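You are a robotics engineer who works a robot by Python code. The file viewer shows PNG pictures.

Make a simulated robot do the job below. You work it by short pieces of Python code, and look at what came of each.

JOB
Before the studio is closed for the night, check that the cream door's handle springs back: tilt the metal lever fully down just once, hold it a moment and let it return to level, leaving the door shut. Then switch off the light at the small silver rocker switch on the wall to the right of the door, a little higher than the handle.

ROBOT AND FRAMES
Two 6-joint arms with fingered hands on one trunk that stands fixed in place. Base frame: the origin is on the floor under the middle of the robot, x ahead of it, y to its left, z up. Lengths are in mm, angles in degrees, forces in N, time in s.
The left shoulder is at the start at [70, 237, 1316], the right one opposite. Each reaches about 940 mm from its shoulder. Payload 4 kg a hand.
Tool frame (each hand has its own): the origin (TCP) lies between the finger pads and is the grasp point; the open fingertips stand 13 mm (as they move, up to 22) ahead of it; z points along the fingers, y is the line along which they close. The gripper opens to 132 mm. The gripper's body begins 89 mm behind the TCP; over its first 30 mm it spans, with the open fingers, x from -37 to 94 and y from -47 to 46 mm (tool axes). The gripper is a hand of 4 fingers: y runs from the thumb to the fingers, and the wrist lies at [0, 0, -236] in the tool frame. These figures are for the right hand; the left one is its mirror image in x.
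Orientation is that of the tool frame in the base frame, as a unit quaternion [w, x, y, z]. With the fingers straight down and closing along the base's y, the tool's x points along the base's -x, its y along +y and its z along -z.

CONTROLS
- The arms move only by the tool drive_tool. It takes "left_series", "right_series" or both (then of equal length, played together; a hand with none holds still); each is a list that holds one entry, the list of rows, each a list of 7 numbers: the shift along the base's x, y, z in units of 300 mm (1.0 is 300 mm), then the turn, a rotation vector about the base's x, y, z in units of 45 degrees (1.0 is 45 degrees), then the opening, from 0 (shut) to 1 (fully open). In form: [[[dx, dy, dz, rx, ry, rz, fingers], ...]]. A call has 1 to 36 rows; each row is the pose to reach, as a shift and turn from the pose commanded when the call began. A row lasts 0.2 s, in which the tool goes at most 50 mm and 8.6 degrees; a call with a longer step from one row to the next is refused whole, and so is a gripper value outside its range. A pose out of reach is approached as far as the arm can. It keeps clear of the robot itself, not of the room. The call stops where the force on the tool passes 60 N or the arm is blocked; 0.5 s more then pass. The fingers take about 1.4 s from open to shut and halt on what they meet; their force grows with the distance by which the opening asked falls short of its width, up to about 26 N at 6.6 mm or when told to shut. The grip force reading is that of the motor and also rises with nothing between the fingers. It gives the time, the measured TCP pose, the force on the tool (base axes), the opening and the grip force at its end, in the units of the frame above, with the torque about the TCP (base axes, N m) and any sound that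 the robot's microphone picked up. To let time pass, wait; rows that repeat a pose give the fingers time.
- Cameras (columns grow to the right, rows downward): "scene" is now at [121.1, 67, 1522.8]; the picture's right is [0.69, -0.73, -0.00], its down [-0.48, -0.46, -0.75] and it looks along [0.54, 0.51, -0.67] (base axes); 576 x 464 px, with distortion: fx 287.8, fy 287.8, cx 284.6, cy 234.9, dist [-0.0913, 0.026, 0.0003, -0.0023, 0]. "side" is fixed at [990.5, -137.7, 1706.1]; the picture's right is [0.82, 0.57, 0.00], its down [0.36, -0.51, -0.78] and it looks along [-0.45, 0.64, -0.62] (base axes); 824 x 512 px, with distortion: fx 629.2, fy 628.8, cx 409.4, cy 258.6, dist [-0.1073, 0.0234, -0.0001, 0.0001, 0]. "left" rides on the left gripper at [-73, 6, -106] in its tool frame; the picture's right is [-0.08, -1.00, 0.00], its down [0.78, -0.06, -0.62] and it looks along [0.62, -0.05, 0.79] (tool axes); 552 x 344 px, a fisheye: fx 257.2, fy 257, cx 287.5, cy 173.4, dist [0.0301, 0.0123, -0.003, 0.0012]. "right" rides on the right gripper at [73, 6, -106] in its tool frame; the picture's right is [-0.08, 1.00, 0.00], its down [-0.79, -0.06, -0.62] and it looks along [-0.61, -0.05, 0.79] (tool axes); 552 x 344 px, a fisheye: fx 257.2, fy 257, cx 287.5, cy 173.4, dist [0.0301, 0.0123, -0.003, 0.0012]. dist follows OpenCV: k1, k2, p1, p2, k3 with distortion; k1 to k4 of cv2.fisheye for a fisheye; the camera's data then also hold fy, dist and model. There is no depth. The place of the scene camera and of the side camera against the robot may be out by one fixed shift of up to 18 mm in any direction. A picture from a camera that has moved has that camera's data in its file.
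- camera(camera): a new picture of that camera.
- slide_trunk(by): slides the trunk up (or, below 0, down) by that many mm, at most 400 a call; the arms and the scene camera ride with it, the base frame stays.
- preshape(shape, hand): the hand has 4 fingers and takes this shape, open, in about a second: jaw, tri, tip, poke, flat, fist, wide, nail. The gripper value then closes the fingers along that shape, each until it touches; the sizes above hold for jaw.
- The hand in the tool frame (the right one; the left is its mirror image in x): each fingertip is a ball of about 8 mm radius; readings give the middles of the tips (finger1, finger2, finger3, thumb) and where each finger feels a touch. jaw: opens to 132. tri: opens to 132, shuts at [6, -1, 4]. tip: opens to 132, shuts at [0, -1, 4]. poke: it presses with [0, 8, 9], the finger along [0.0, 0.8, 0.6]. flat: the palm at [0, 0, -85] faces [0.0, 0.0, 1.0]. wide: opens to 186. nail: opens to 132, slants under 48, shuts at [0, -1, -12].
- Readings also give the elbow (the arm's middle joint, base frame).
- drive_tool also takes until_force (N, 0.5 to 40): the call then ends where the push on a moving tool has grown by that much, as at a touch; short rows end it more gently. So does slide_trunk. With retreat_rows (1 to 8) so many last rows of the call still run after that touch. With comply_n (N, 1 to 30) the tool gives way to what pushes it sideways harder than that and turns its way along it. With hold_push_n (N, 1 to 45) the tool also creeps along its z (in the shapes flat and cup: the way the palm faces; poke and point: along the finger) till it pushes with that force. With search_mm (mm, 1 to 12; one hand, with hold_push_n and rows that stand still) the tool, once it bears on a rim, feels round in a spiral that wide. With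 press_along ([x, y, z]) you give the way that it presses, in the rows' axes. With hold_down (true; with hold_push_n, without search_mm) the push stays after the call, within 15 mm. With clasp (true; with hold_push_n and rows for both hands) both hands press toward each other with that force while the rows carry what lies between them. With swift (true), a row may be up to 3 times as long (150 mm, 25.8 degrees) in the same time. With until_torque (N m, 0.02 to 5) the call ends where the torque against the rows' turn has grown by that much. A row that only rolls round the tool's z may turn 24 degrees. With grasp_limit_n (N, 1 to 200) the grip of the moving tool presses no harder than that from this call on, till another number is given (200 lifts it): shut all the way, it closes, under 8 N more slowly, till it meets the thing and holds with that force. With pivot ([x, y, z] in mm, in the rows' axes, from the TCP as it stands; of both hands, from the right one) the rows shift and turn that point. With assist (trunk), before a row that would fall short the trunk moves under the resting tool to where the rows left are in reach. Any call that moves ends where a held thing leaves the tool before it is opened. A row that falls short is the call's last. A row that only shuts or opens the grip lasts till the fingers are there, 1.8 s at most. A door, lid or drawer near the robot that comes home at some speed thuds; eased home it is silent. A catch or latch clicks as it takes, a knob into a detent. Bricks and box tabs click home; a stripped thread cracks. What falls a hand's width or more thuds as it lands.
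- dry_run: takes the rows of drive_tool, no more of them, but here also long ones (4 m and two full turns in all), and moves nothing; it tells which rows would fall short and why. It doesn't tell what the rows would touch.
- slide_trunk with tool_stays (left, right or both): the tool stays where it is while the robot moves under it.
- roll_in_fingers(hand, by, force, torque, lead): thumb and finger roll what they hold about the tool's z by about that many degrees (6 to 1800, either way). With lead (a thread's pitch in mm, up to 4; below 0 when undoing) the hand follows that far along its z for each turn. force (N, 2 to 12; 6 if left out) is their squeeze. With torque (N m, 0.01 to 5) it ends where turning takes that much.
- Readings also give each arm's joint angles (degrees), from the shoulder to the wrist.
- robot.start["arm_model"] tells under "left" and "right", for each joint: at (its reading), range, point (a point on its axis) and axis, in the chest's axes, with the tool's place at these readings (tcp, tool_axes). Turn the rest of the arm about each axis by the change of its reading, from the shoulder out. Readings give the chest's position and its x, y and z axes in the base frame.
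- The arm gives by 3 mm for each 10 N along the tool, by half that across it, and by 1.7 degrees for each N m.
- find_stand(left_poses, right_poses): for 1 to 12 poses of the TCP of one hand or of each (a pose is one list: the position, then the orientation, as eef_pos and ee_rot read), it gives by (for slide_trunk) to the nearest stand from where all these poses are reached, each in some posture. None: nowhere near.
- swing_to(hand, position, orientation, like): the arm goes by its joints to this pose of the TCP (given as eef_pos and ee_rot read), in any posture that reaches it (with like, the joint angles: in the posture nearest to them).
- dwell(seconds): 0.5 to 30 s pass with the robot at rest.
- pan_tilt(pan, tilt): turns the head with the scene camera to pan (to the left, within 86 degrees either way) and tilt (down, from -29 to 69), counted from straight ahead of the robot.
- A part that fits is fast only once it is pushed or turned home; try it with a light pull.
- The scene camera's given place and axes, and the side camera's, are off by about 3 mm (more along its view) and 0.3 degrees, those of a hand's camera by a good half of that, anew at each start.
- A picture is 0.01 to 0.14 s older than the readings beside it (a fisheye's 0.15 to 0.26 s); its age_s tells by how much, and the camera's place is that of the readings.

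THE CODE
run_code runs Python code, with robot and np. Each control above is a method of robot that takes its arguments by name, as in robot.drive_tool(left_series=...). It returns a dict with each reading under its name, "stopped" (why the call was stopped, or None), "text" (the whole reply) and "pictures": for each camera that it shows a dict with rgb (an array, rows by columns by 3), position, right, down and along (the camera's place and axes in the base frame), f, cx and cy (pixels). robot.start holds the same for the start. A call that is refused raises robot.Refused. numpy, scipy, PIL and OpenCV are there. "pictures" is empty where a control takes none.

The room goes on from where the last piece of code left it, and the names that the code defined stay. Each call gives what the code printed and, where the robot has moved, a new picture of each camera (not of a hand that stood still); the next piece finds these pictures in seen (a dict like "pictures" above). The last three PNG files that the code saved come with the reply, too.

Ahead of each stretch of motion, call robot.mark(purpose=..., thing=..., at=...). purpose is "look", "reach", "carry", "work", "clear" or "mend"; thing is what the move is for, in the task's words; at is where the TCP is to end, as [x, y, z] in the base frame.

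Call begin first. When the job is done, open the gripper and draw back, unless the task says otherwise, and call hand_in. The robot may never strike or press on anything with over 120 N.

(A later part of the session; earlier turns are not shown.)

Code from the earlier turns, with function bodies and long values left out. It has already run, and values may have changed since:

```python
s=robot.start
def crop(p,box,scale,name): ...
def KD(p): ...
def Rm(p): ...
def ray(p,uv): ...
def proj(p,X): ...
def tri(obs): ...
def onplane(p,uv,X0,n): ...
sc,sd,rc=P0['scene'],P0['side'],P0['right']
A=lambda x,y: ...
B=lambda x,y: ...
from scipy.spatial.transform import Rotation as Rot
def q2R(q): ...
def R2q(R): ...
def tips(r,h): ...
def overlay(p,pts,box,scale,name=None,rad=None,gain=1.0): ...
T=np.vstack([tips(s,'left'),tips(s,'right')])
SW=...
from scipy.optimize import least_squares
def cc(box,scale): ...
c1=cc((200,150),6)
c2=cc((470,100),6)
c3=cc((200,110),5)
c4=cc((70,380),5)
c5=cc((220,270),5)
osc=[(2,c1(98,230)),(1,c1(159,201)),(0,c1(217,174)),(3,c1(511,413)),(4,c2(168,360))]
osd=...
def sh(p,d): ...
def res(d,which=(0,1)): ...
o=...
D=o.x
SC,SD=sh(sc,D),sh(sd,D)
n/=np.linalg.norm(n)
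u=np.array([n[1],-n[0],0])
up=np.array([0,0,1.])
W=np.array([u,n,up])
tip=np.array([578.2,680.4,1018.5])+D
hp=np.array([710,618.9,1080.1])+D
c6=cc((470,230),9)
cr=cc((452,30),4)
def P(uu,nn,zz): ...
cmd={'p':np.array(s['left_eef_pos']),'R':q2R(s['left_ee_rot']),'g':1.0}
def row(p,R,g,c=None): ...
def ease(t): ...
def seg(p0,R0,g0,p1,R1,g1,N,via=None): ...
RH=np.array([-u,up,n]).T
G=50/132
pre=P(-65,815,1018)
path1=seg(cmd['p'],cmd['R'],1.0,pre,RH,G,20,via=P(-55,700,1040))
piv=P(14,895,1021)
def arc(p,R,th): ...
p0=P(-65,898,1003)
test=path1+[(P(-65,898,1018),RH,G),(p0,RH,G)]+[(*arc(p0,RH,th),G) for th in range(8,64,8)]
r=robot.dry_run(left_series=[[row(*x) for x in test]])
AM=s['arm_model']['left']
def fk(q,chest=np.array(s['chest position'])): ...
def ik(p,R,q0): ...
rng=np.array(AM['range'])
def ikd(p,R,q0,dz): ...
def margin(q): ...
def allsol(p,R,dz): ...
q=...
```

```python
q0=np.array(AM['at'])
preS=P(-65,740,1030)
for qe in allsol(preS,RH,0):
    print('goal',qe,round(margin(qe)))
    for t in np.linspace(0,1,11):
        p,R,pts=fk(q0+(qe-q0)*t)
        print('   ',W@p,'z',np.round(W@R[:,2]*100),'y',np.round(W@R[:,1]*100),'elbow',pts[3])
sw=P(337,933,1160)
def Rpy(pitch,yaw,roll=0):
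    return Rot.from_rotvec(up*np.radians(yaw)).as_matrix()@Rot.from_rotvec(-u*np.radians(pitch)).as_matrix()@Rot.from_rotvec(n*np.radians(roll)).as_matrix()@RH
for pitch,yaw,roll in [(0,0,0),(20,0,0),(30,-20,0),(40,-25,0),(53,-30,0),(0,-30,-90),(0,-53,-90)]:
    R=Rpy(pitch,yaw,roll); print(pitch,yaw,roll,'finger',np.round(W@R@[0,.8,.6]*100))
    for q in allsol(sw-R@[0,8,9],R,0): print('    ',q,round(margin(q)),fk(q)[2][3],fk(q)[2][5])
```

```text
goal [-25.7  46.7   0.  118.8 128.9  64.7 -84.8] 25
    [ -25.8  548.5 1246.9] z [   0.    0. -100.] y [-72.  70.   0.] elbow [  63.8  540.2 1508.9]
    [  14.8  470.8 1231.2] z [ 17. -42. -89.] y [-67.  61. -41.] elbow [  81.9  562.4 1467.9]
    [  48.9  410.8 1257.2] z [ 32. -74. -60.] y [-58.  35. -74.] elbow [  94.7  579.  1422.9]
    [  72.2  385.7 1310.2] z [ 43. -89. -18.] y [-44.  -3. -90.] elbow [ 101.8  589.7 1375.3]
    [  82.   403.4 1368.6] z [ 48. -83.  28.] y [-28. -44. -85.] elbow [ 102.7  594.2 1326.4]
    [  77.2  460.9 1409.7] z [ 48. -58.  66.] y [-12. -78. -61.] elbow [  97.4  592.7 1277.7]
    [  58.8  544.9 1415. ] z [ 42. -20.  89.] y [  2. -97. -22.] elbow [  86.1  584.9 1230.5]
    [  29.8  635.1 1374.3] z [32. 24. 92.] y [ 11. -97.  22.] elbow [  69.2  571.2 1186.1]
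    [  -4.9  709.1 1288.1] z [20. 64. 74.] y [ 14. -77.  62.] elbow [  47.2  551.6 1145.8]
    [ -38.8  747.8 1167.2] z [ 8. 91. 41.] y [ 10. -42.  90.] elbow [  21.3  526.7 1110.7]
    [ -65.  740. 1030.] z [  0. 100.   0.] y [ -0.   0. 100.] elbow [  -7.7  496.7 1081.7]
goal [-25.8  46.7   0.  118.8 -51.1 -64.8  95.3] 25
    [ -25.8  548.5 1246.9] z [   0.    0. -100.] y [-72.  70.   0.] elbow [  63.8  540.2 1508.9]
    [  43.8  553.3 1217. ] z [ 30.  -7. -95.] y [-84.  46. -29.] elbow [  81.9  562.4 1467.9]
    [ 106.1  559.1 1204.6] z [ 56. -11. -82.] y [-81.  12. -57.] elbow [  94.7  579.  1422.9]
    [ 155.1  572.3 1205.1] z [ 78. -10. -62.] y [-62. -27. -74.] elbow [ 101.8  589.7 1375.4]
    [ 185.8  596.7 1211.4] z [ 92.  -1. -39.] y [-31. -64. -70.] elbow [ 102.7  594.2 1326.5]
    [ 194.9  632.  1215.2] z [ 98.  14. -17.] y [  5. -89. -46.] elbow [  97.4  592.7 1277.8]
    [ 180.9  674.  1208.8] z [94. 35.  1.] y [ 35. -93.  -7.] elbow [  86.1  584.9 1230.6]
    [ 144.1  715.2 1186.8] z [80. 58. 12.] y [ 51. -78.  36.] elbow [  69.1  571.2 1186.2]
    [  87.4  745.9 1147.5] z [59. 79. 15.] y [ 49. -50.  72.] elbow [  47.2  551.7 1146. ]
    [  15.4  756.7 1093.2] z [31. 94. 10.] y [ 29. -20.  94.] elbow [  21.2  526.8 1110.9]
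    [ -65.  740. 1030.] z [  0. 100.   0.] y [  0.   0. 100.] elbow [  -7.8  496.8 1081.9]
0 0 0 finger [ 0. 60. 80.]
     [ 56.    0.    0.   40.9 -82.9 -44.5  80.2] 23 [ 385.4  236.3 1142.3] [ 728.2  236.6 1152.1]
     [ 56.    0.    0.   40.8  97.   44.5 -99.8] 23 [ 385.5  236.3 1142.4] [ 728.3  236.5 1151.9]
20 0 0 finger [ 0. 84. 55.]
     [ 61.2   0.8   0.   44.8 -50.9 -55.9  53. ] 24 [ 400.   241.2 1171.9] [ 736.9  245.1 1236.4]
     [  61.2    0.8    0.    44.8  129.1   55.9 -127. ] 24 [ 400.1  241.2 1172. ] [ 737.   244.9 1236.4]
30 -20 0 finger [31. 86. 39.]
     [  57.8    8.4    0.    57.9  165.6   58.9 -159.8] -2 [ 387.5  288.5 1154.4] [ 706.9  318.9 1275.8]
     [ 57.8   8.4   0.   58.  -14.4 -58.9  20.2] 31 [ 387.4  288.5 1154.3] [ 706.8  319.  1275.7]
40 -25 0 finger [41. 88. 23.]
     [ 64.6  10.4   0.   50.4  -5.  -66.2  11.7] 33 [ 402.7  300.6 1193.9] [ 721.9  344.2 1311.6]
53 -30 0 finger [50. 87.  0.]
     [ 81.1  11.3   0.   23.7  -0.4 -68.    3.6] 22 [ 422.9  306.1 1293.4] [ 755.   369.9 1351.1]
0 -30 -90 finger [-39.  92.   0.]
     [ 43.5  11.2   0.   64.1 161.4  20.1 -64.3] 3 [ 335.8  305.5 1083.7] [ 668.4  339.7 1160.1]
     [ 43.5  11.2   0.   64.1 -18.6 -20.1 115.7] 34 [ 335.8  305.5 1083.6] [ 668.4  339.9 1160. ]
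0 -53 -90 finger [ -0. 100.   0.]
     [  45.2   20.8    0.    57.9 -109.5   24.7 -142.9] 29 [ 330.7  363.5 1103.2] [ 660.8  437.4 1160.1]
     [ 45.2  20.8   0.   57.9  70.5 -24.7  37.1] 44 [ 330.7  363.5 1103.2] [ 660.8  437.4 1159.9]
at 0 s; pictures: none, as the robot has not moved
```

```python
def track(poses,q,dz):
    m=999;Q=[]
    for p,R in poses:
        q,e=ikd(p,R,q,dz); m=min(m,margin(q) if e<2 else -99); Q.append(q)
    return m,Q
for dz in (0,-100,-200,-300):
  for pitch in (0,20,35,50,65):
    for yaw in (-25,0,25):
        R=Rpy(pitch,yaw); pl=P(-65,897,1015)
        ps=[(a,b) for a,b,_ in seg(cmd['p']+[0,0,dz],cmd['R'],1,pl,R,1,14)]
        m,Q=track(ps,q0,dz)
        m2,Q2=track([arc(pl,R,t) for t in (15,30,45)],Q[-1],dz)
        if m>-8: print(dz,pitch,yaw,round(m),round(m2),Q[-1],Q2[-1])
```

```text
0 20 25 -2 -1 [ -68.4  145.9    0.    87.3 -135.1   61.9  -24.7] [ -67.3  136.9    0.    89.4 -161.4   44.4   25. ]
0 35 0 5 -53 [ -51.   123.3    0.    95.1 -158.7   40.   -46.1] [ -67.7  121.9    0.    86.3 -217.2   42.2   44.4]
0 35 25 5 -9 [ -60.5  141.3    0.    87.2 -124.5   48.3  -40. ] [ -60.2  127.1    0.    88.  -173.    25.8   22.7]
0 50 0 18 -90 [ -47.6  124.7    0.    88.2 -121.    27.8  -80.7] [ -63.1  117.4    0.    79.4 -254.2   25.8   74.2]
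0 50 25 9 8 [ -56.1  138.     0.    81.8 -100.7   38.   -66.4] [ -57.7  121.5    0.    80.7  -46.1   -4.8 -111. ]
0 65 -25 -5 -91 [ -49.1  123.9    0.    73.6  -45.6   26.5 -177. ] [ -78.1  121.9    0.    57.5   70.6   50.9 -263.3]
0 65 0 15 -64 [ -51.2  129.4    0.    75.7  -65.1   29.3 -130.6] [ -67.4  120.     0.    66.2   58.9   33.2 -236.1]
0 65 25 9 -18 [ -56.6  136.7    0.    71.2  -63.4   37.4 -103.3] [ -63.5  122.3    0.    67.2   35.1   25.1 -190.3]
-100 0 25 1 2 [ -64.5  145.6    0.    91.7 -143.5   82.5  -23. ] [ -61.5  144.3    0.    93.4 -142.9   64.4   15.8]
-100 20 0 -6 -34 [ -35.8  112.6    0.   104.4 -169.9   55.7  -54.5] [ -51.   115.7    0.    99.2 -197.9   52.7   16.1]
-100 20 25 7 11 [ -51.5  140.5    0.    95.4 -134.7   65.3  -37.1] [ -47.5  128.3    0.    97.9 -153.1   45.7    2.6]
-100 35 0 20 -5 [ -28.8  113.3    0.   100.5 -143.4   45.7  -76.6] [ -18.2   82.5    0.    96.2 -168.9   23.6  -51.2]
-100 35 25 10 17 [ -44.5  137.2    0.    92.6 -119.6   53.6  -54.4] [ -37.9  116.8    0.    95.2 -143.5   28.7  -20.9]
-100 50 0 20 39 [ -29.9  120.1    0.    91.5 -107.6   39.  -102.2] [ -19.5   89.4    0.    88.   -96.7   13.4 -115.1]
-100 50 25 12 20 [-41.5 135.5   0.   85.3 -95.   46.7 -79. ] [-33.7 111.3   0.   87.1 -91.5  16.4 -78.4]
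-100 65 -25 0 -72 [ -33.6  121.9    0.    75.6  -55.1   39.9 -172.1] [ -48.3  110.1    0.    68.3   34.2   37.7 -244.3]
-100 65 0 19 -25 [ -36.8  127.8    0.    77.6  -66.4   41.8 -134.2] [ -39.5  108.8    0.    74.5    5.    25.  -196.8]
-100 65 25 12 20 [ -43.5  135.5    0.    73.2  -64.1   48.2 -107.8] [ -40.5  114.6    0.    73.8  -14.7   26.5 -150.7]
-200 0 25 6 6 [ -47.8  140.5    0.    98.8 -146.1   83.4  -35.2] [ -45.   139.5    0.    99.7 -140.7   65.7    2. ]
-200 20 0 6 -99 [ -10.6   99.5    0.   107.7 -158.4   59.6  -86.4] [ -15.9   90.     0.   105.3 -179.8   44.6  -35.6]
-200 20 25 9 14 [ -36.5  137.7    0.    98.7 -130.6   67.3  -51.1] [ -29.5  122.8    0.   101.8 -140.5   48.5  -20. ]
-200 35 0 20 -99 [ -12.6  111.4    0.   101.3 -129.5   52.2  -96.1] [  -9.4   90.     0.    97.7 -146.8   30.1  -66.3]
-200 35 25 10 18 [ -31.5  136.5    0.    93.4 -111.7   57.9  -68.6] [ -19.   111.5    0.    97.6 -122.3   38.3  -50.1]
-200 50 -25 15 -99 [  -7.5  108.4    0.    87.3  -86.    45.6 -156.8] [ -12.3   90.     0.    78.5  -24.2   21.9 -205.6]
-200 50 0 20 -99 [ -18.3  122.1    0.    90.2  -95.6   47.3 -115.7] [  -3.8   90.     0.    87.4  -91.7   30.5 -120.3]
-200 50 25 10 19 [-30.6 136.6   0.   83.8 -86.9  54.1 -91.1] [-15.4 107.7   0.   88.7 -86.6  33.7 -88.5]
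-200 65 -25 -3 -33 [ -24.7  125.1    0.    72.4  -52.3   51.3 -174.6] [ -18.5   99.4    0.    72.8  -17.4   37.4 -204.6]
-200 65 0 17 13 [ -27.7  130.4    0.    74.5  -61.1   52.5 -140.6] [ -15.6  101.8    0.    77.2  -40.3   35.2 -159.3]
-200 65 25 10 18 [ -34.7  137.5    0.    69.9  -60.    58.3 -114.7] [ -23.9  112.7    0.    75.1  -37.4   37.8 -131.2]
-300 0 25 4 8 [ -33.2  138.4    0.   101.2 -144.9   81.7  -48.3] [ -30.9  138.     0.   101.3 -134.5   65.4  -12.3]
-300 20 0 18 -99 [  -0.5  106.3    0.   106.4 -144.2   60.   -95.9] [   0.5   90.     0.   106.2 -160.2   49.4  -57.1]
-300 20 25 7 13 [ -24.9  138.9    0.    97.4 -123.1   67.3  -64.6] [ -16.6  124.1    0.   100.9 -126.1   50.6  -36.8]
-300 35 0 19 -99 [  -5.6  119.7    0.    97.4 -113.8   52.8 -106.6] [   7.7   90.     0.    97.6 -126.    42.5  -88.4]
-300 35 25 7 14 [ -22.6  139.7    0.    89.5 -101.4   60.6  -82.3] [  -9.1  116.3    0.    95.4 -105.9   43.5  -64. ]
-300 50 -25 7 -99 [  -6.   119.5    0.    81.   -69.5   49.5 -165.1] [   5.7   90.     0.    78.2  -55.1   34.8 -175.4]
-300 50 0 18 -99 [ -13.1  129.3    0.    84.   -80.9   52.2 -127.5] [  12.2   90.     0.    87.7  -92.2   46.3 -120.7]
-300 50 25 6 14 [ -24.4  140.7    0.    77.5  -76.8   60.4 -103.3] [ -8.4 114.6   0.   85.5 -74.1  41.4 -95.8]
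-300 65 0 11 19 [ -24.1  136.1    0.    65.7  -52.2   62.3 -148.8] [  -8.1  107.8    0.    74.9  -40.8   44.  -153.4]
-300 65 25 5 13 [ -30.9  141.8    0.    60.7  -53.    68.4 -123.5] [ -16.8  118.1    0.    71.2  -36.2   47.9 -128.2]
at 0 s; pictures: none, as the robot has not moved
```

```python
def swing_stats(qa,qb):
    ps=np.array([fk(qa+(qb-qa)*t)[0] for t in np.linspace(0,1,21)])
    d=ps[-1]-ps[0]; t=np.clip((ps-ps[0])@d/(d@d),0,1)
    return np.linalg.norm(ps-ps[0]-np.outer(t,d),axis=1).max(),np.linalg.norm(np.diff(ps,axis=0),axis=1).sum(),(ps@n).max(),ps[:,2].min()
qB=np.array([-25.8,46.7,0,118.8,-51.1,-64.8,95.3]);out=[]
for uu in (-65,-30,0):
  for nn in (700,750,790):
    for zz in (1020,1060):
      for pitch in (0,15,30):
        for yaw in (0,-15,-30):
            p=P(uu,nn,zz);R=Rpy(pitch,yaw);q,e=ik(p,R,qB)
            dev,L,nm,zm=swing_stats(q0,q)
            out.append((L+np.linalg.norm(p-P(-65,850,1018)),dev,nm,zm,uu,nn,zz,pitch,yaw,margin(q),*q))
out=np.array(sorted(out))
np.set_printoptions(linewidth=200)
print(out[:25]); print(out[(out[:,7]==0)&(out[:,8]==0)])
```

```text
[[ 588.3  178.8  790.  1020.   -30.   790.  1020.     0.   -30.    32.5  -33.5   68.1    0.   105.1  -68.   -39.3  135.4]
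 [ 595.5  183.8  791.9 1055.7  -30.   790.  1060.     0.   -30.    19.5  -46.5   90.     0.   109.4  -57.4  -57.4  145. ]
 [ 598.9  189.1  790.7 1020.   -65.   790.  1020.     0.   -30.    16.4  -49.6   85.5    0.   104.4  -66.   -55.7  151.3]
 [ 599.   180.   794.7 1010.5  -30.   790.  1020.    15.   -30.    22.6  -43.4   90.     0.   109.8  -41.8  -44.7  133.9]
 [ 601.5  174.1  790.  1020.     0.   790.  1020.     0.   -30.    38.7  -25.5   59.2    0.   105.3  -64.9  -32.3  123.3]
 [ 602.3  179.1  790.  1060.     0.   790.  1060.     0.   -30.    33.5  -31.6   72.9    0.   110.5  -56.6  -41.9  127.1]
 [ 602.7  182.4  800.8  997.3  -65.   790.  1020.    15.   -30.    18.9  -47.1   90.     0.   106.6  -48.3  -46.7  141. ]
 [ 607.1  190.3  796.7 1044.4  -65.   790.  1060.     0.   -30.    15.9  -50.1   90.     0.   105.9  -61.7  -60.5  150.7]
 [ 611.7  184.3  801.4 1039.5  -30.   790.  1060.    15.   -30.    27.2  -38.8   90.     0.   112.1  -35.3  -45.8  127. ]
 [ 613.8  185.6  808.3 1025.2  -65.   790.  1060.    15.   -30.    23.2  -42.8   90.     0.   108.9  -42.3  -47.7  134.5]
 [ 616.6  186.3  750.  1020.   -30.   750.  1020.     0.   -30.    24.1  -41.9   73.1    0.   111.7  -65.9  -49.2  135.6]
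 [ 619.9  185.4  750.  1060.     0.   750.  1060.     0.   -30.    23.4  -42.6   83.     0.   117.2  -55.3  -55.8  132.6]
 [ 620.7  182.7  790.  1020.     0.   790.  1020.    15.   -30.    31.4  -34.6   81.6    0.   111.7  -34.2  -38.4  117.7]
 [ 620.9  180.   750.  1020.     0.   750.  1020.     0.   -30.    32.1  -32.2   61.4    0.   111.9  -64.2  -39.3  122.8]
 [ 621.5  183.3  795.4 1050.8    0.   790.  1060.    15.   -30.    29.9  -35.9   90.     0.   114.1  -30.2  -44.3  121.9]
 [ 621.6  190.7  752.5 1050.7  -30.   750.  1060.     0.   -30.    15.7  -50.3   90.     0.   115.1  -57.2  -64.4  141.6]
 [ 629.8  187.2  754.6 1004.9  -30.   750.  1020.    15.   -30.    18.8  -47.2   90.     0.   116.   -41.9  -52.7  131.8]
 [ 633.2  184.6  751.2 1016.2    0.   750.  1020.    15.   -30.    22.   -44.    90.     0.   118.   -37.4  -50.6  127.2]
 [ 636.2  197.2  753.4 1014.9  -65.   750.  1020.     0.   -30.     8.8  -57.2   90.     0.   109.8  -63.5  -66.5  150.2]
 [ 636.4  198.   756.8 1038.8  -65.   750.  1060.     0.   -30.    11.8  -54.2   90.     0.   111.9  -61.3  -67.9  146.9]
 [ 637.7  192.   758.3 1034.7  -30.   750.  1060.    15.   -30.    23.5  -42.5   90.     0.   119.   -35.7  -54.8  125.3]
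 [ 638.2  190.8  758.3  991.3  -65.   750.  1020.    15.   -30.    14.7  -51.3   90.     0.   113.1  -47.8  -55.3  138.1]
 [ 642.5  189.9  754.9 1046.2    0.   750.  1060.    15.   -30.    23.3  -39.3   90.     0.   120.7  -31.1  -52.6  120.8]
 [ 643.4  194.8  762.2 1019.9  -65.   750.  1060.    15.   -30.    19.   -47.    90.     0.   116.3  -42.   -57.4  131.6]
 [ 649.1  192.2  812.3  989.4  -65.   790.  1020.    30.   -30.    30.2  -35.8   90.     0.   107.9  -10.   -34.4  106.9]]
[[ 724.6  234.3  805.2 1020.   -65.   790.  1020.     0.     0.    34.1  -19.1   46.1    0.   109.9  -49.9  -58.5   95.8]
 [ 729.5  233.2  806.  1020.   -30.   790.  1020.     0.     0.    35.3  -13.1   37.8    0.   108.7  -52.   -55.4   87.7]
 [ 734.   236.3  799.5 1060.   -65.   790.  1060.     0.     0.    28.9  -20.6   54.2    0.   115.1  -42.7  -64.4   95.5]
 [ 741.   236.6  800.3 1060.   -30.   790.  1060.     0.     0.    30.1  -13.2   43.4    0.   113.9  -45.3  -60.4   84.8]
 [ 744.8  231.7  807.3 1020.     0.   790.  1020.     0.     0.    36.8   -8.5   31.3    0.   107.2  -54.2  -53.2   82.2]
 [ 748.3  232.3  768.2 1020.   -30.   750.  1020.     0.     0.    29.3  -17.8   35.8    0.   114.7  -54.5  -58.3   87. ]
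 [ 748.3  233.6  767.6 1020.   -65.   750.  1020.     0.     0.    28.1  -24.2   45.1    0.   115.9  -52.1  -62.3   95.6]
 [ 753.9  235.7  762.1 1060.   -65.   750.  1060.     0.     0.    22.6  -25.8   54.1    0.   121.4  -44.9  -69.3   95.9]
 [ 756.1  235.9  801.4 1060.     0.   790.  1060.     0.     0.    31.6   -8.    35.5    0.   112.4  -47.6  -57.7   77.7]
 [ 756.4  230.4  769.2 1020.     0.   750.  1020.     0.     0.    30.8  -13.1   28.7    0.   113.2  -56.7  -55.4   81.1]
 [ 757.6  235.8  762.6 1060.   -30.   750.  1060.     0.     0.    23.9  -17.9   41.9    0.   120.1  -47.8  -63.9   84.2]
 [ 767.4  235.   763.5 1060.     0.   750.  1060.     0.     0.    25.5  -12.5   33.     0.   118.5  -50.3  -60.2   76.6]
 [ 775.8  231.9  720.8 1020.   -30.   700.  1020.     0.     0.    22.6  -23.4   31.4    0.   121.4  -59.   -60.    85.4]
 [ 778.2  229.5  721.5 1020.     0.   700.  1020.     0.     0.    24.2  -18.7   23.7    0.   119.8  -61.4  -56.2   79.3]
 [ 779.8  233.5  720.6 1020.   -65.   700.  1020.     0.     0.    21.3  -29.8   41.7    0.   122.7  -56.5  -65.2   94.4]
 [ 785.   235.5  715.3 1060.   -65.   700.  1060.     0.     0.    15.7  -31.3   51.2    0.   128.3  -49.4  -73.1   94.5]
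 [ 785.5  235.8  715.3 1060.   -30.   700.  1060.     0.     0.    17.   -23.2   37.5    0.   127.   -52.5  -66.    82.2]
 [ 790.4  235.   715.9 1060.     0.   700.  1060.     0.     0.    18.6  -17.8   27.7    0.   125.4  -55.   -61.2   74.1]]
at 0 s; pictures: none, as the robot has not moved
```

```python
pS=P(-20,755,1020);RS=Rpy(0,-27)
qS,e=ik(pS,RS,qB); print(qS,e,swing_stats(q0,qS))
robot.mark(purpose="reach",thing="the door's metal lever",at=[float(x) for x in pS])
r=robot.swing_to(hand='left',position=[float(x) for x in pS],orientation=[float(x) for x in R2q(RS)],like=[float(x) for x in qS])
print(r['text'])
```

```text
[-34.9  64.6   0.  112.  -62.5 -44.4 124.7] 3.410313677872323e-13 (np.float64(189.2201234018926), np.float64(519.8312757931842), np.float64(755.0), np.float64(1019.9999999999998))
clock: 5.3
left_eef_pos: [527.7, 540.0, 1019.7]
left_ee_rot: [0.419, 0.421, 0.568, 0.57]
left_contact_force: [0.0, 0.1, 0.6]
left_wrist_torque: [0.01, 0.03, 0.01]
left_width: 132.1
left_finger_force: 0.0
left_shape: jaw
left_fingertips: [[-22.9, 74.1, 5.0], [0.1, 74.9, 4.6], [23.4, 74.1, 4.4], [0.3, -75.8, 3.4]]
left_joint angles: [-34.5, 64.2, 0.0, 112.0, -62.3, -44.1, 124.0]
left_elbow: [6.5, 557.9, 1167.5]
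right_eef_pos: [665.0, 41.6, 1330.3]
right_ee_rot: [-0.001, 0.001, 1.0, 0.0]
right_contact_force: [-0.9, 0.3, -0.2]
right_wrist_torque: [0.01, 0.01, -0.01]
right_width: 131.8
right_finger_force: 0.0
right_shape: jaw
right_fingertips: [[22.7, 74.2, 4.6], [0.2, 74.2, 4.8], [-22.9, 74.6, 5.2], [0.5, -74.9, 3.3]]
right_joint angles: [108.7, -23.4, 0.0, 7.8, 8.0, -114.9, -64.3]
right_elbow: [370.4, -96.9, 1452.6]
trunk travel left (down, up): [-799.0, 141.0]
chest position: [1.1, -0.5, 1316.7]
chest axes: [[1.0, -0.0001, -0.0002], [0.0001, 1.0, -0.0002], [0.0002, 0.0002, 1.0]]
head pan, tilt: [43.4, 41.8]
at 5 s; pictures: scene, left, side
```

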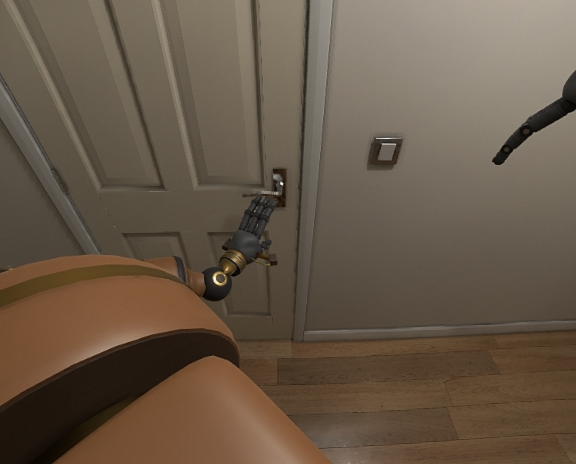

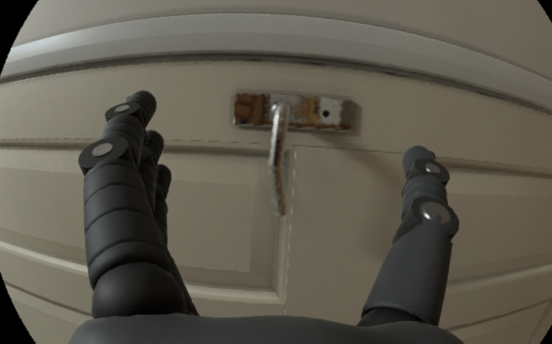

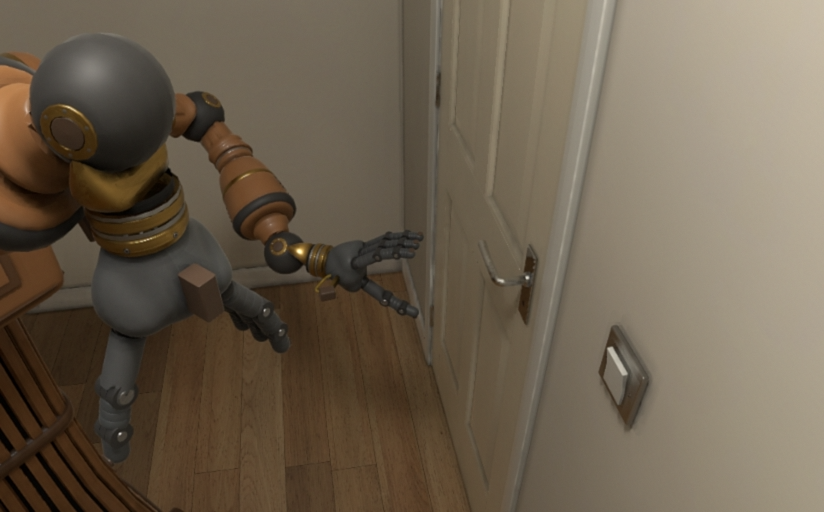

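```python
S1=dict(seen); lc=S1['left']; print({k:v for k,v in lc.items() if k!='rgb'})
model=np.array([P(uu,895,1021) for uu in (-101,-80,-60,-40,-20,-3)]+[P(14,nn,1021) for nn in (910,930,947)]+[P(11.5,947.5,962),P(-5,947.6,1083.5),P(36,947.6,1083.5),P(36,947.6,936),P(-5,947.6,936)])
overlay(lc,model,(220,75,380,235),6,'a.png',gain=1.4)
overlay(sh(S1['scene'],D),model,(230,155,310,235),10,'b.png',gain=1.4)
T1=tips(r,'left')
overlay(sh(S1['side'],D),np.vstack([model,T1]),(360,210,560,340),6,'c.png',gain=1.4)
```

```text
{'position': array([ 449.6,  437.9, 1024.4]), 'right': array([ 0. , -0.1, -1. ]), 'down': array([-0.8,  0.6, -0.1]), 'along': array([ 0.6,  0.8, -0. ]), 'f': 257.2, 'cx': 287.5, 'cy': 173.4, 'fy': 257.0, 'dist': array([ 0.,  0., -0.,  0.]), 'model': 'fisheye', 'age_s': 0.168}
at 5 s; pictures: a.png, b.png, c.png
```

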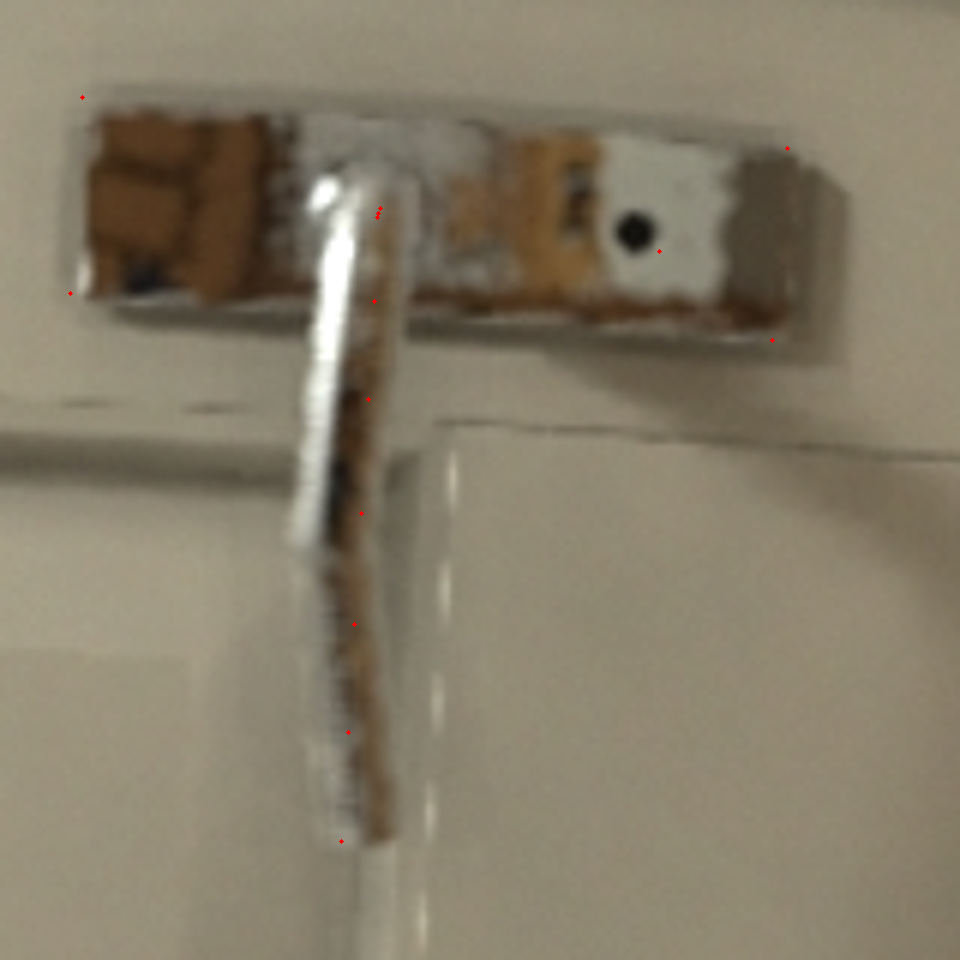

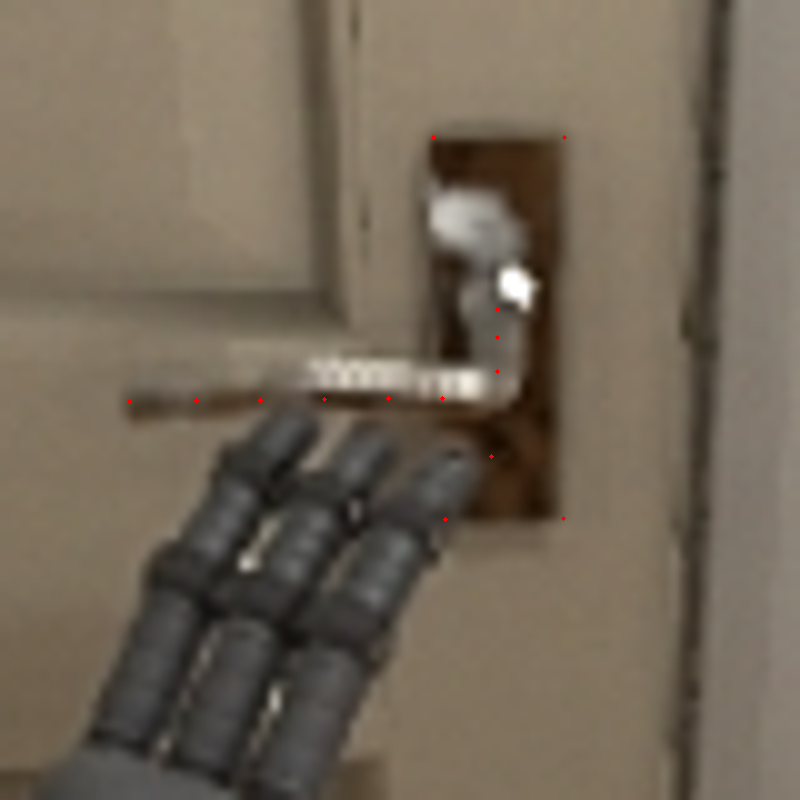

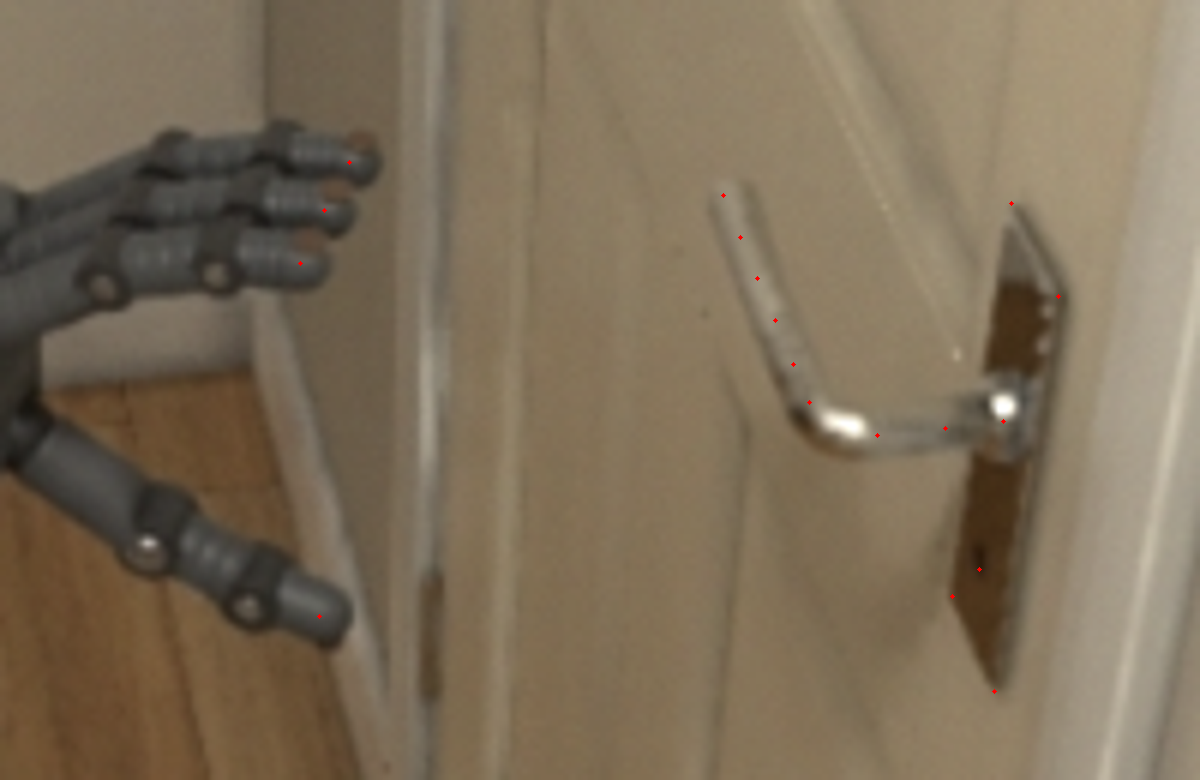

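```python
cl=cc((220,75),6); cs=cc((230,155),10)
for nm,obs in [('key',[(lc,cl(634,232)),(SD,c6(480,665))]),('tip',[(lc,cl(356,840)),(SD,c6(103,105)),(SC,cs(125,402))]),('base',[(lc,cl(362,208)),(SD,c6(520,445))])]:
    X,e=tri(obs);print(nm,W@X,e)
for uv in [(355,300),(345,420),(336,530),(342,640),(350,740)]: print(W@onplane(lc,cl(*uv),P(0,897,0),n))
piv=P(15,897,1024)
cmd={'p':pS.copy(),'R':RS.copy(),'g':1.0}
R1=Rpy(0,0,-6)
p1=P(-64,899,1010)
def bez(pts,t):
    pts=[np.array(x) for x in pts]
    while len(pts)>1: pts=[a+(b-a)*t for a,b in zip(pts,pts[1:])]
    return pts[0]
N=11;rv=Rot.from_matrix(R1@RS.T).as_rotvec();path=[]
for i in range(1,N+1):
    t=ease(i/N); tr=ease(min(1,i/(N-2)))
    path.append((bez([pS,P(-60,810,1022),P(-64,895,1024),p1],t),Rot.from_rotvec(rv*tr).as_matrix()@RS,1+(G-1)*min(1,i/7)))
for p,R,g in path: print(W@p,round(g*132))
rows=[row(*x) for x in path]
d=robot.dry_run(left_series=[rows+[row(*arc(p1-[0,0,7],R1,t),G) for t in (10,20,30,40,50,60)]]);print(d['text'])
if 'fall short' not in d['text'] or 'no row' in d['text'].lower():
    robot.mark(purpose="reach",thing="the door's metal lever",at=[float(x) for x in p1])
    r=robot.drive_tool(left_series=[rows]); cmd={'p':p1.copy(),'R':R1.copy(),'g':G}
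    print('\n'.join(l for l in r['text'].split('\n') if not l.startswith('right')))
```

```text
key [ 15.  946.1 967.8] [0.0, 0.0]
tip [-102.7  897.6 1019.2] [1.4, 1.7, 0.5]
base [  15.7  947.  1024.2] [0.0, 0.0]
[  -3.   897.  1024.4]
[ -24.1  897.  1024.8]
[ -43.6  897.  1025.2]
[ -63.4  897.  1023. ]
[ -82.   897.  1020.5]
[ -22.4  758.4 1020.1] 120
[ -28.9  768.6 1020.5] 109
[ -37.7  785.6 1021. ] 97
[ -46.6  808.1 1021.4] 85
[ -54.1  833.6 1021.3] 73
[ -59.3  857.9 1020.4] 62
[ -62.2  877.5 1018.6] 50
[ -63.5  890.3 1015.9] 50
[ -63.9  896.6 1013. ] 50
[ -64.   898.7 1010.8] 50
[ -64.  899. 1010.] 50
every row is in reach
left fingertips at the last pose, as now bent (base frame): [[604.0, 676.0, 996.0], [598.0, 682.0, 975.0], [591.0, 689.0, 954.0], [692.0, 583.0, 914.0]]
clock: 8.0
left_eef_pos: [600.9, 671.8, 1010.9]
left_ee_rot: [0.31, 0.242, 0.663, 0.637]
left_contact_force: [-0.6, -0.3, 0.5]
left_wrist_torque: [0.03, -0.01, 0.03]
left_width: 49.9
left_finger_force: 0.1
left_shape: jaw
left_fingertips: [[-22.9, 32.8, 4.4], [-0.3, 32.7, 5.6], [24.1, 32.6, 4.9], [0.6, -35.1, 3.7]]
left_joint angles: [-2.1, 42.7, 0.0, 88.5, -50.8, -43.1, 100.7]
left_elbow: [90.1, 480.4, 1052.0]
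left joints allow a turn about the tool's z of: [270.0, -70.0]
trunk travel left (down, up): [-799.0, 141.0]
chest position: [1.2, -0.5, 1316.7]
chest axes: [[1.0, 0.0, -0.0003], [0.0, 1.0, -0.0002], [0.0003, 0.0002, 1.0]]
head pan, tilt: [43.4, 41.8]
at 8 s; pictures: scene, left, side
```

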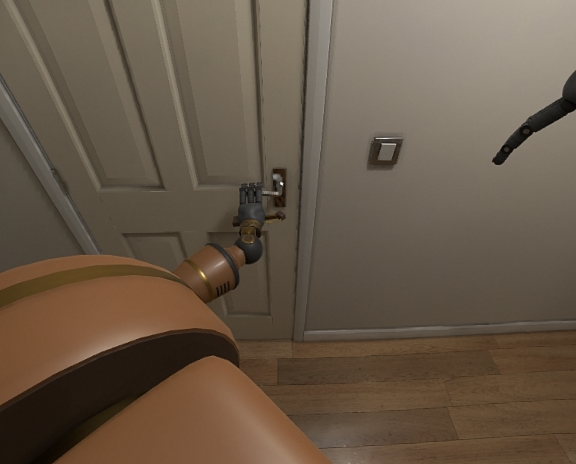

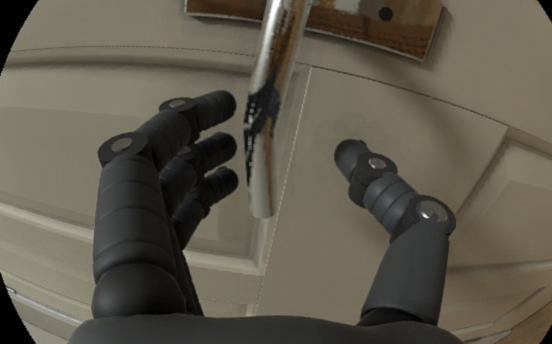

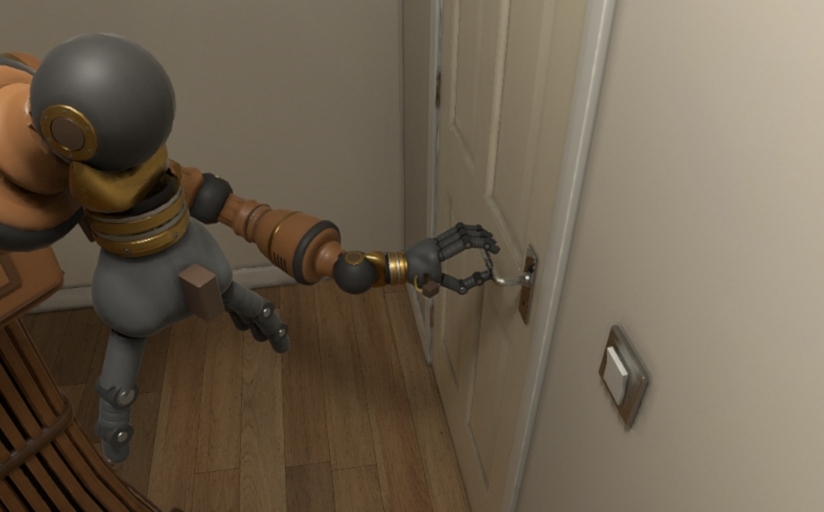

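```python
S2=dict(seen); lc2=S2['left']; r2=r
T2=tips(r2,'left')
model=np.array([P(-102.5,897,1018.5),P(-82,897,1020.5),P(-63.4,897,1023),P(-43.6,897,1025),P(-24,897,1024.8),P(-3,897,1024.4),P(15,946.1,967.8)])
overlay(lc2,np.vstack([model,T2]),(80,0,460,260),4,'a.png',gain=1.8)
overlay(sh(S2['side'],D),np.vstack([model,T2]),(420,210,550,330),8,'b.png',gain=1.5)
def totool(rr,X): return q2R(rr['left_ee_rot']).T@(X-np.array(rr['left_eef_pos']))
def ontoolx(p,rr,uv,x):
    R=q2R(rr['left_ee_rot']); return totool(rr,onplane(p,uv,np.array(rr['left_eef_pos'])+R[:,0]*x,R[:,0]))
r1={'left_eef_pos':[527.7,540.0,1019.7],'left_ee_rot':[0.419,0.421,0.568,0.57]}
print('open  PIP,DIP,tip',ontoolx(lc,r1,(103,150),-34),ontoolx(lc,r1,(121,110),-33),ontoolx(lc,r1,(142,104),-23))
print('50mm  PIP,DIP,tip',ontoolx(lc2,r2,(121,145),-34),ontoolx(lc2,r2,(177,103),-33),ontoolx(lc2,r2,(221,105),-23))
X,e=tri([(lc,cl(356,840)),(lc2,(262,215))]);print(W@X,e,totool(r2,X))
X,e=tri([(lc,cl(634,232)),(lc2,(386,14))]);print(W@X,e)
print(T2@W.T)
```

```text
open  PIP,DIP,tip [-34.   60.  -46.7] [-33.   72.3 -15.2] [-23.   79.1  13.7]
50mm  PIP,DIP,tip [-34.   51.2 -50.1] [-33.   45.1 -17.2] [-23.   32.4   4.5]
[ -97.5  886.8 1018.2] [0.3, 0.3] [ 32.4  10.7 -12.3]
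[ 13.5 936.8 969.6] [1.0, 1.0]
[[ -44.7  903.3 1045.9]
 [ -67.2  904.5 1043.5]
 [ -91.4  903.9 1040.9]
 [ -61.1  902.9  975.9]]
at 8 s; pictures: a.png, b.png
```

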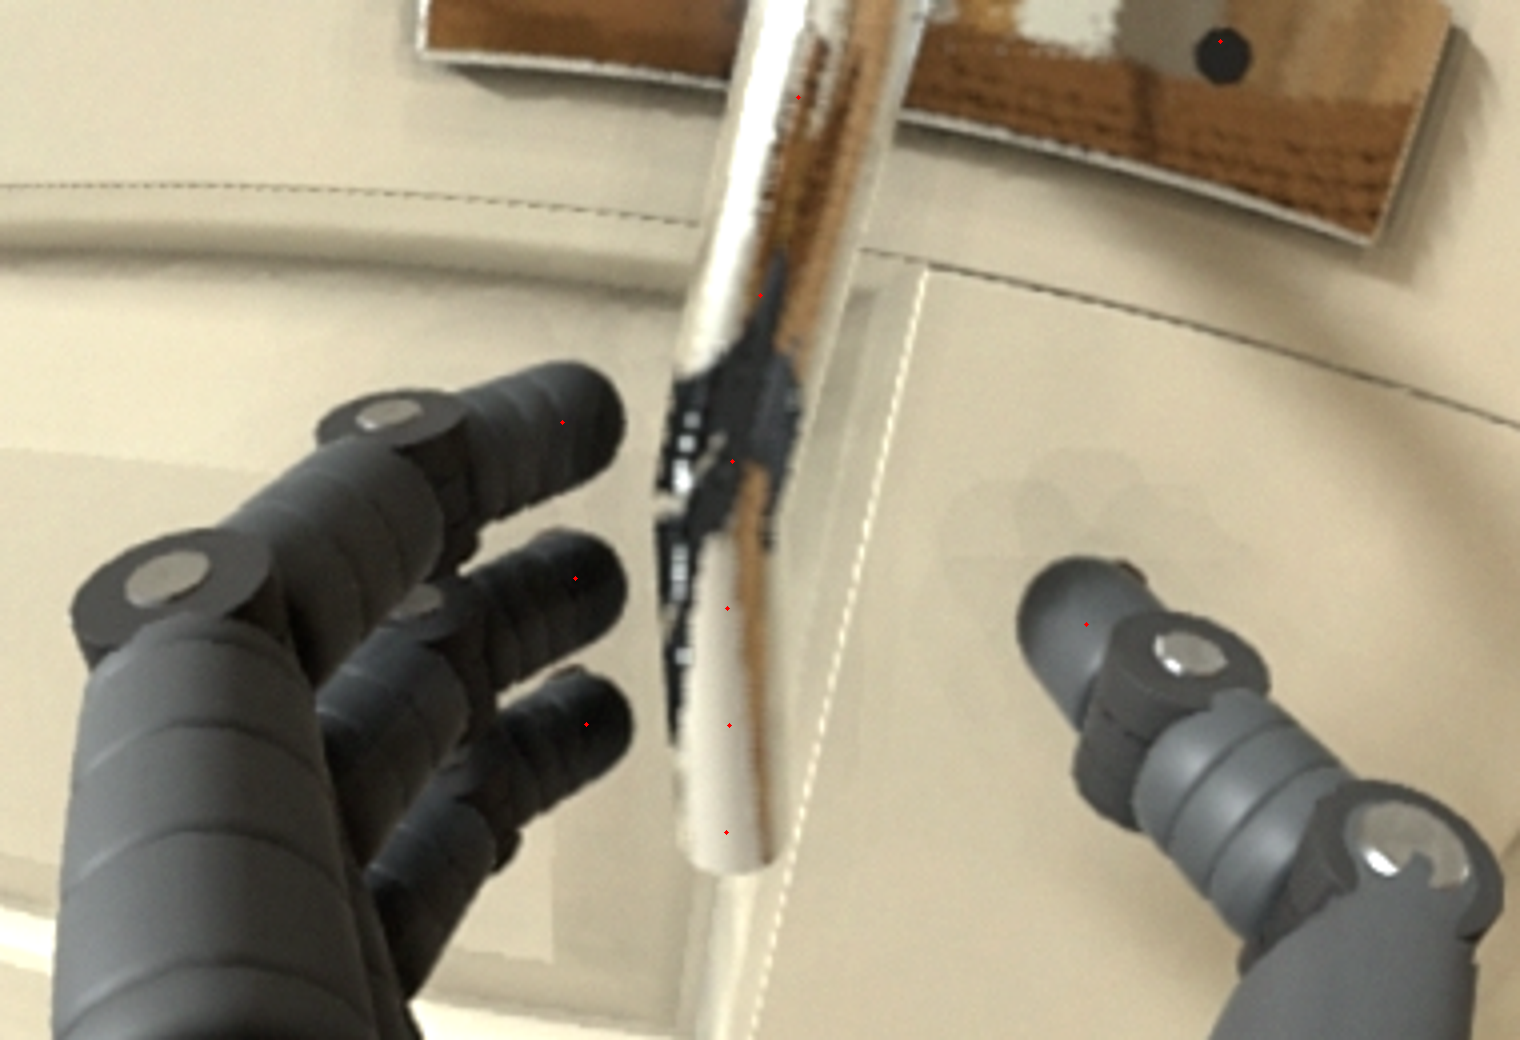

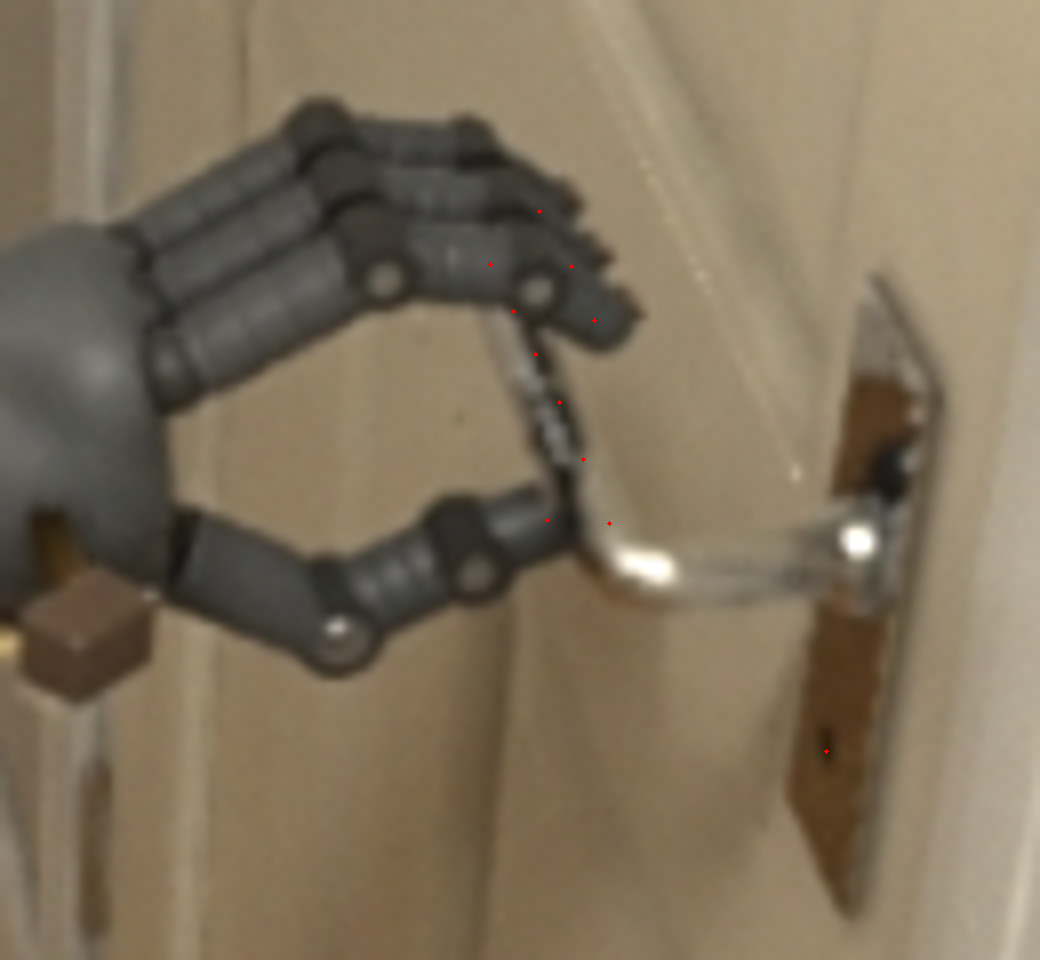

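```python
def show(r):
    print('\n'.join(l for l in r['text'].split('\n') if not l.startswith(('right','chest','trunk','head'))))
    print('F wall frame',W@np.array(r['left_contact_force']),'pos',W@np.array(r['left_eef_pos']))
G2=120/132
piv=P(15,895,1024.3)
pc=p1-R1[:,1]*40.5
path=[]
for f,dn in [(.2,4),(.45,12),(.7,21),(.9,29),(1,35),(1,40.5)]:
    path.append((p1-R1[:,1]*dn,R1,G+(G2-G)*f))
for th in (4,8,12,15): path.append((*arc(pc,R1,th),G2))
rows=[row(*x) for x in path]
d=robot.dry_run(left_series=[rows+[row(*arc(pc,R1,t),G2) for t in (20,30,40,50,60)]]);print(d['text'])
if 'every row is in reach' in d['text']:
    robot.mark(purpose="work",thing="the door's metal lever: tilt it fully down",at=[float(x) for x in arc(pc,R1,40)[0]])
    r=robot.drive_tool(left_series=[rows]); cmd=dict(zip('pRg',path[-1])); TH=15
    show(r)
```

```text
every row is in reach
left fingertips at the last pose, as now bent (base frame): [[652.0, 626.0, 967.0], [645.0, 633.0, 946.0], [639.0, 640.0, 925.0], [688.0, 588.0, 918.0]]
clock: 10.4
left_eef_pos: [617.0, 656.4, 952.2]
left_ee_rot: [0.388, 0.153, 0.69, 0.591]
left_contact_force: [-1.1, 0.4, 2.1]
left_wrist_torque: [-0.04, 0.0, 0.03]
left_width: 120.7
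left_finger_force: 0.2
left_shape: jaw
left_fingertips: [[-22.5, 67.6, 4.7], [-0.3, 69.1, 5.2], [22.5, 67.3, 4.8], [0.2, -70.1, 3.5]]
left_touch: [-, [0.6, 61.6, -4.0], [22.8, 62.4, -2.3], -]
left_joint angles: [2.7, 33.8, 0.0, 78.2, -65.1, -38.1, 122.5]
left_elbow: [114.8, 436.5, 1021.1]
left joints allow a turn about the tool's z of: [290.0, -50.0]
F wall frame [-1.1 -0.5  2.1] pos [-41.9 899.9 952.2]
at 10 s; pictures: scene, left, side
```

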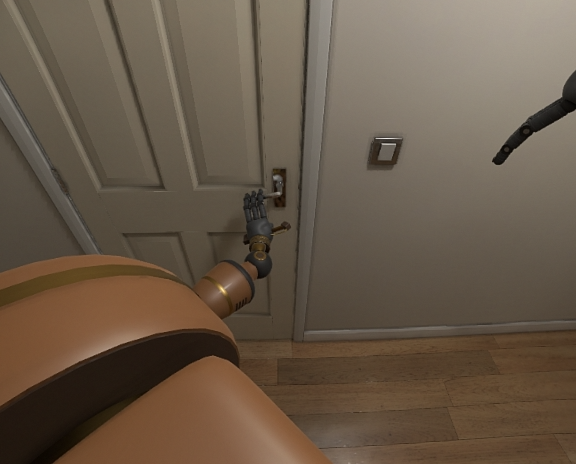

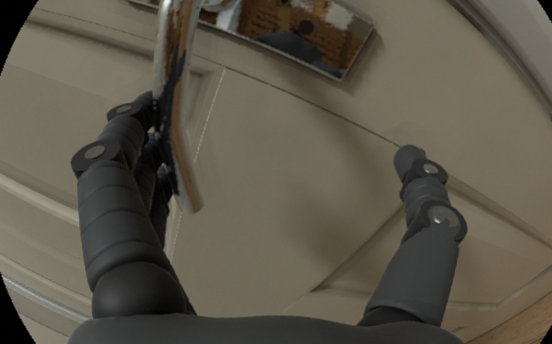

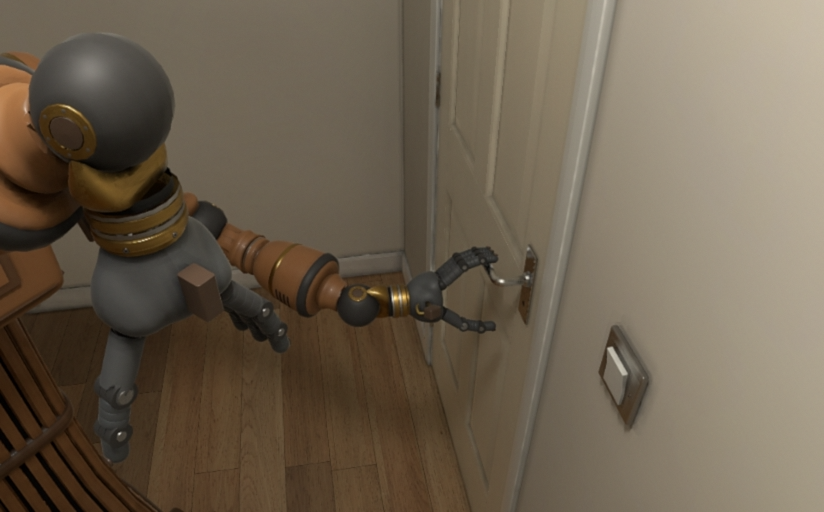

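```python
ths=np.arange(17.5,66,2.5)
path=[(*arc(pc,R1,th),G2) for th in ths]
r=robot.drive_tool(left_series=[[row(*x) for x in path]],until_force=7)
show(r); print(r['stopped'])
def handangle(r):
    Rr=q2R(r['left_ee_rot']); v=W@(np.array(r['left_eef_pos'])-piv); v0=W@(pc-piv)
    return -Rot.from_matrix(Rr@R1.T).as_rotvec(degrees=True)@n, np.degrees(np.arctan2(v[2],v[0])-np.arctan2(v0[2],v0[0]))
print(handangle(r))
```

```text
clock: 13.6
left_eef_pos: [642.9, 628.3, 936.2]
left_ee_rot: [0.528, -0.029, 0.704, 0.474]
left_contact_force: [-3.4, 3.5, 6.3]
left_wrist_torque: [0.14, 0.16, 0.01]
left_width: 121.9
left_finger_force: 0.1
left_shape: jaw
left_fingertips: [[-22.5, 67.6, 4.7], [-0.3, 69.1, 5.2], [23.2, 69.9, 4.9], [0.2, -70.1, 3.5]]
left_touch: [-, [0.4, 63.2, -3.7], [23.3, 64.8, -1.8], -]
left_joint angles: [7.9, 27.7, 0.0, 72.5, -73.2, -36.9, 153.6]
left_elbow: [145.8, 404.3, 1008.8]
left joints allow a turn about the tool's z of: [320.0, -20.0]
stopped in row 13 (left hand): the force on the tool changed by as much as was asked; the commanded pose now lies on the row's line, as far along as the tool got
F wall frame [-4.9 -0.   6.3] pos [ -3.7 898.9 936.2]
stopped in row 13 (left hand): the force on the tool changed by as much as was asked; the commanded pose now lies on the row's line, as far along as the tool got
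(np.float64(44.44287797669747), np.float64(41.91182350762337))
at 14 s; pictures: scene, left, side
```

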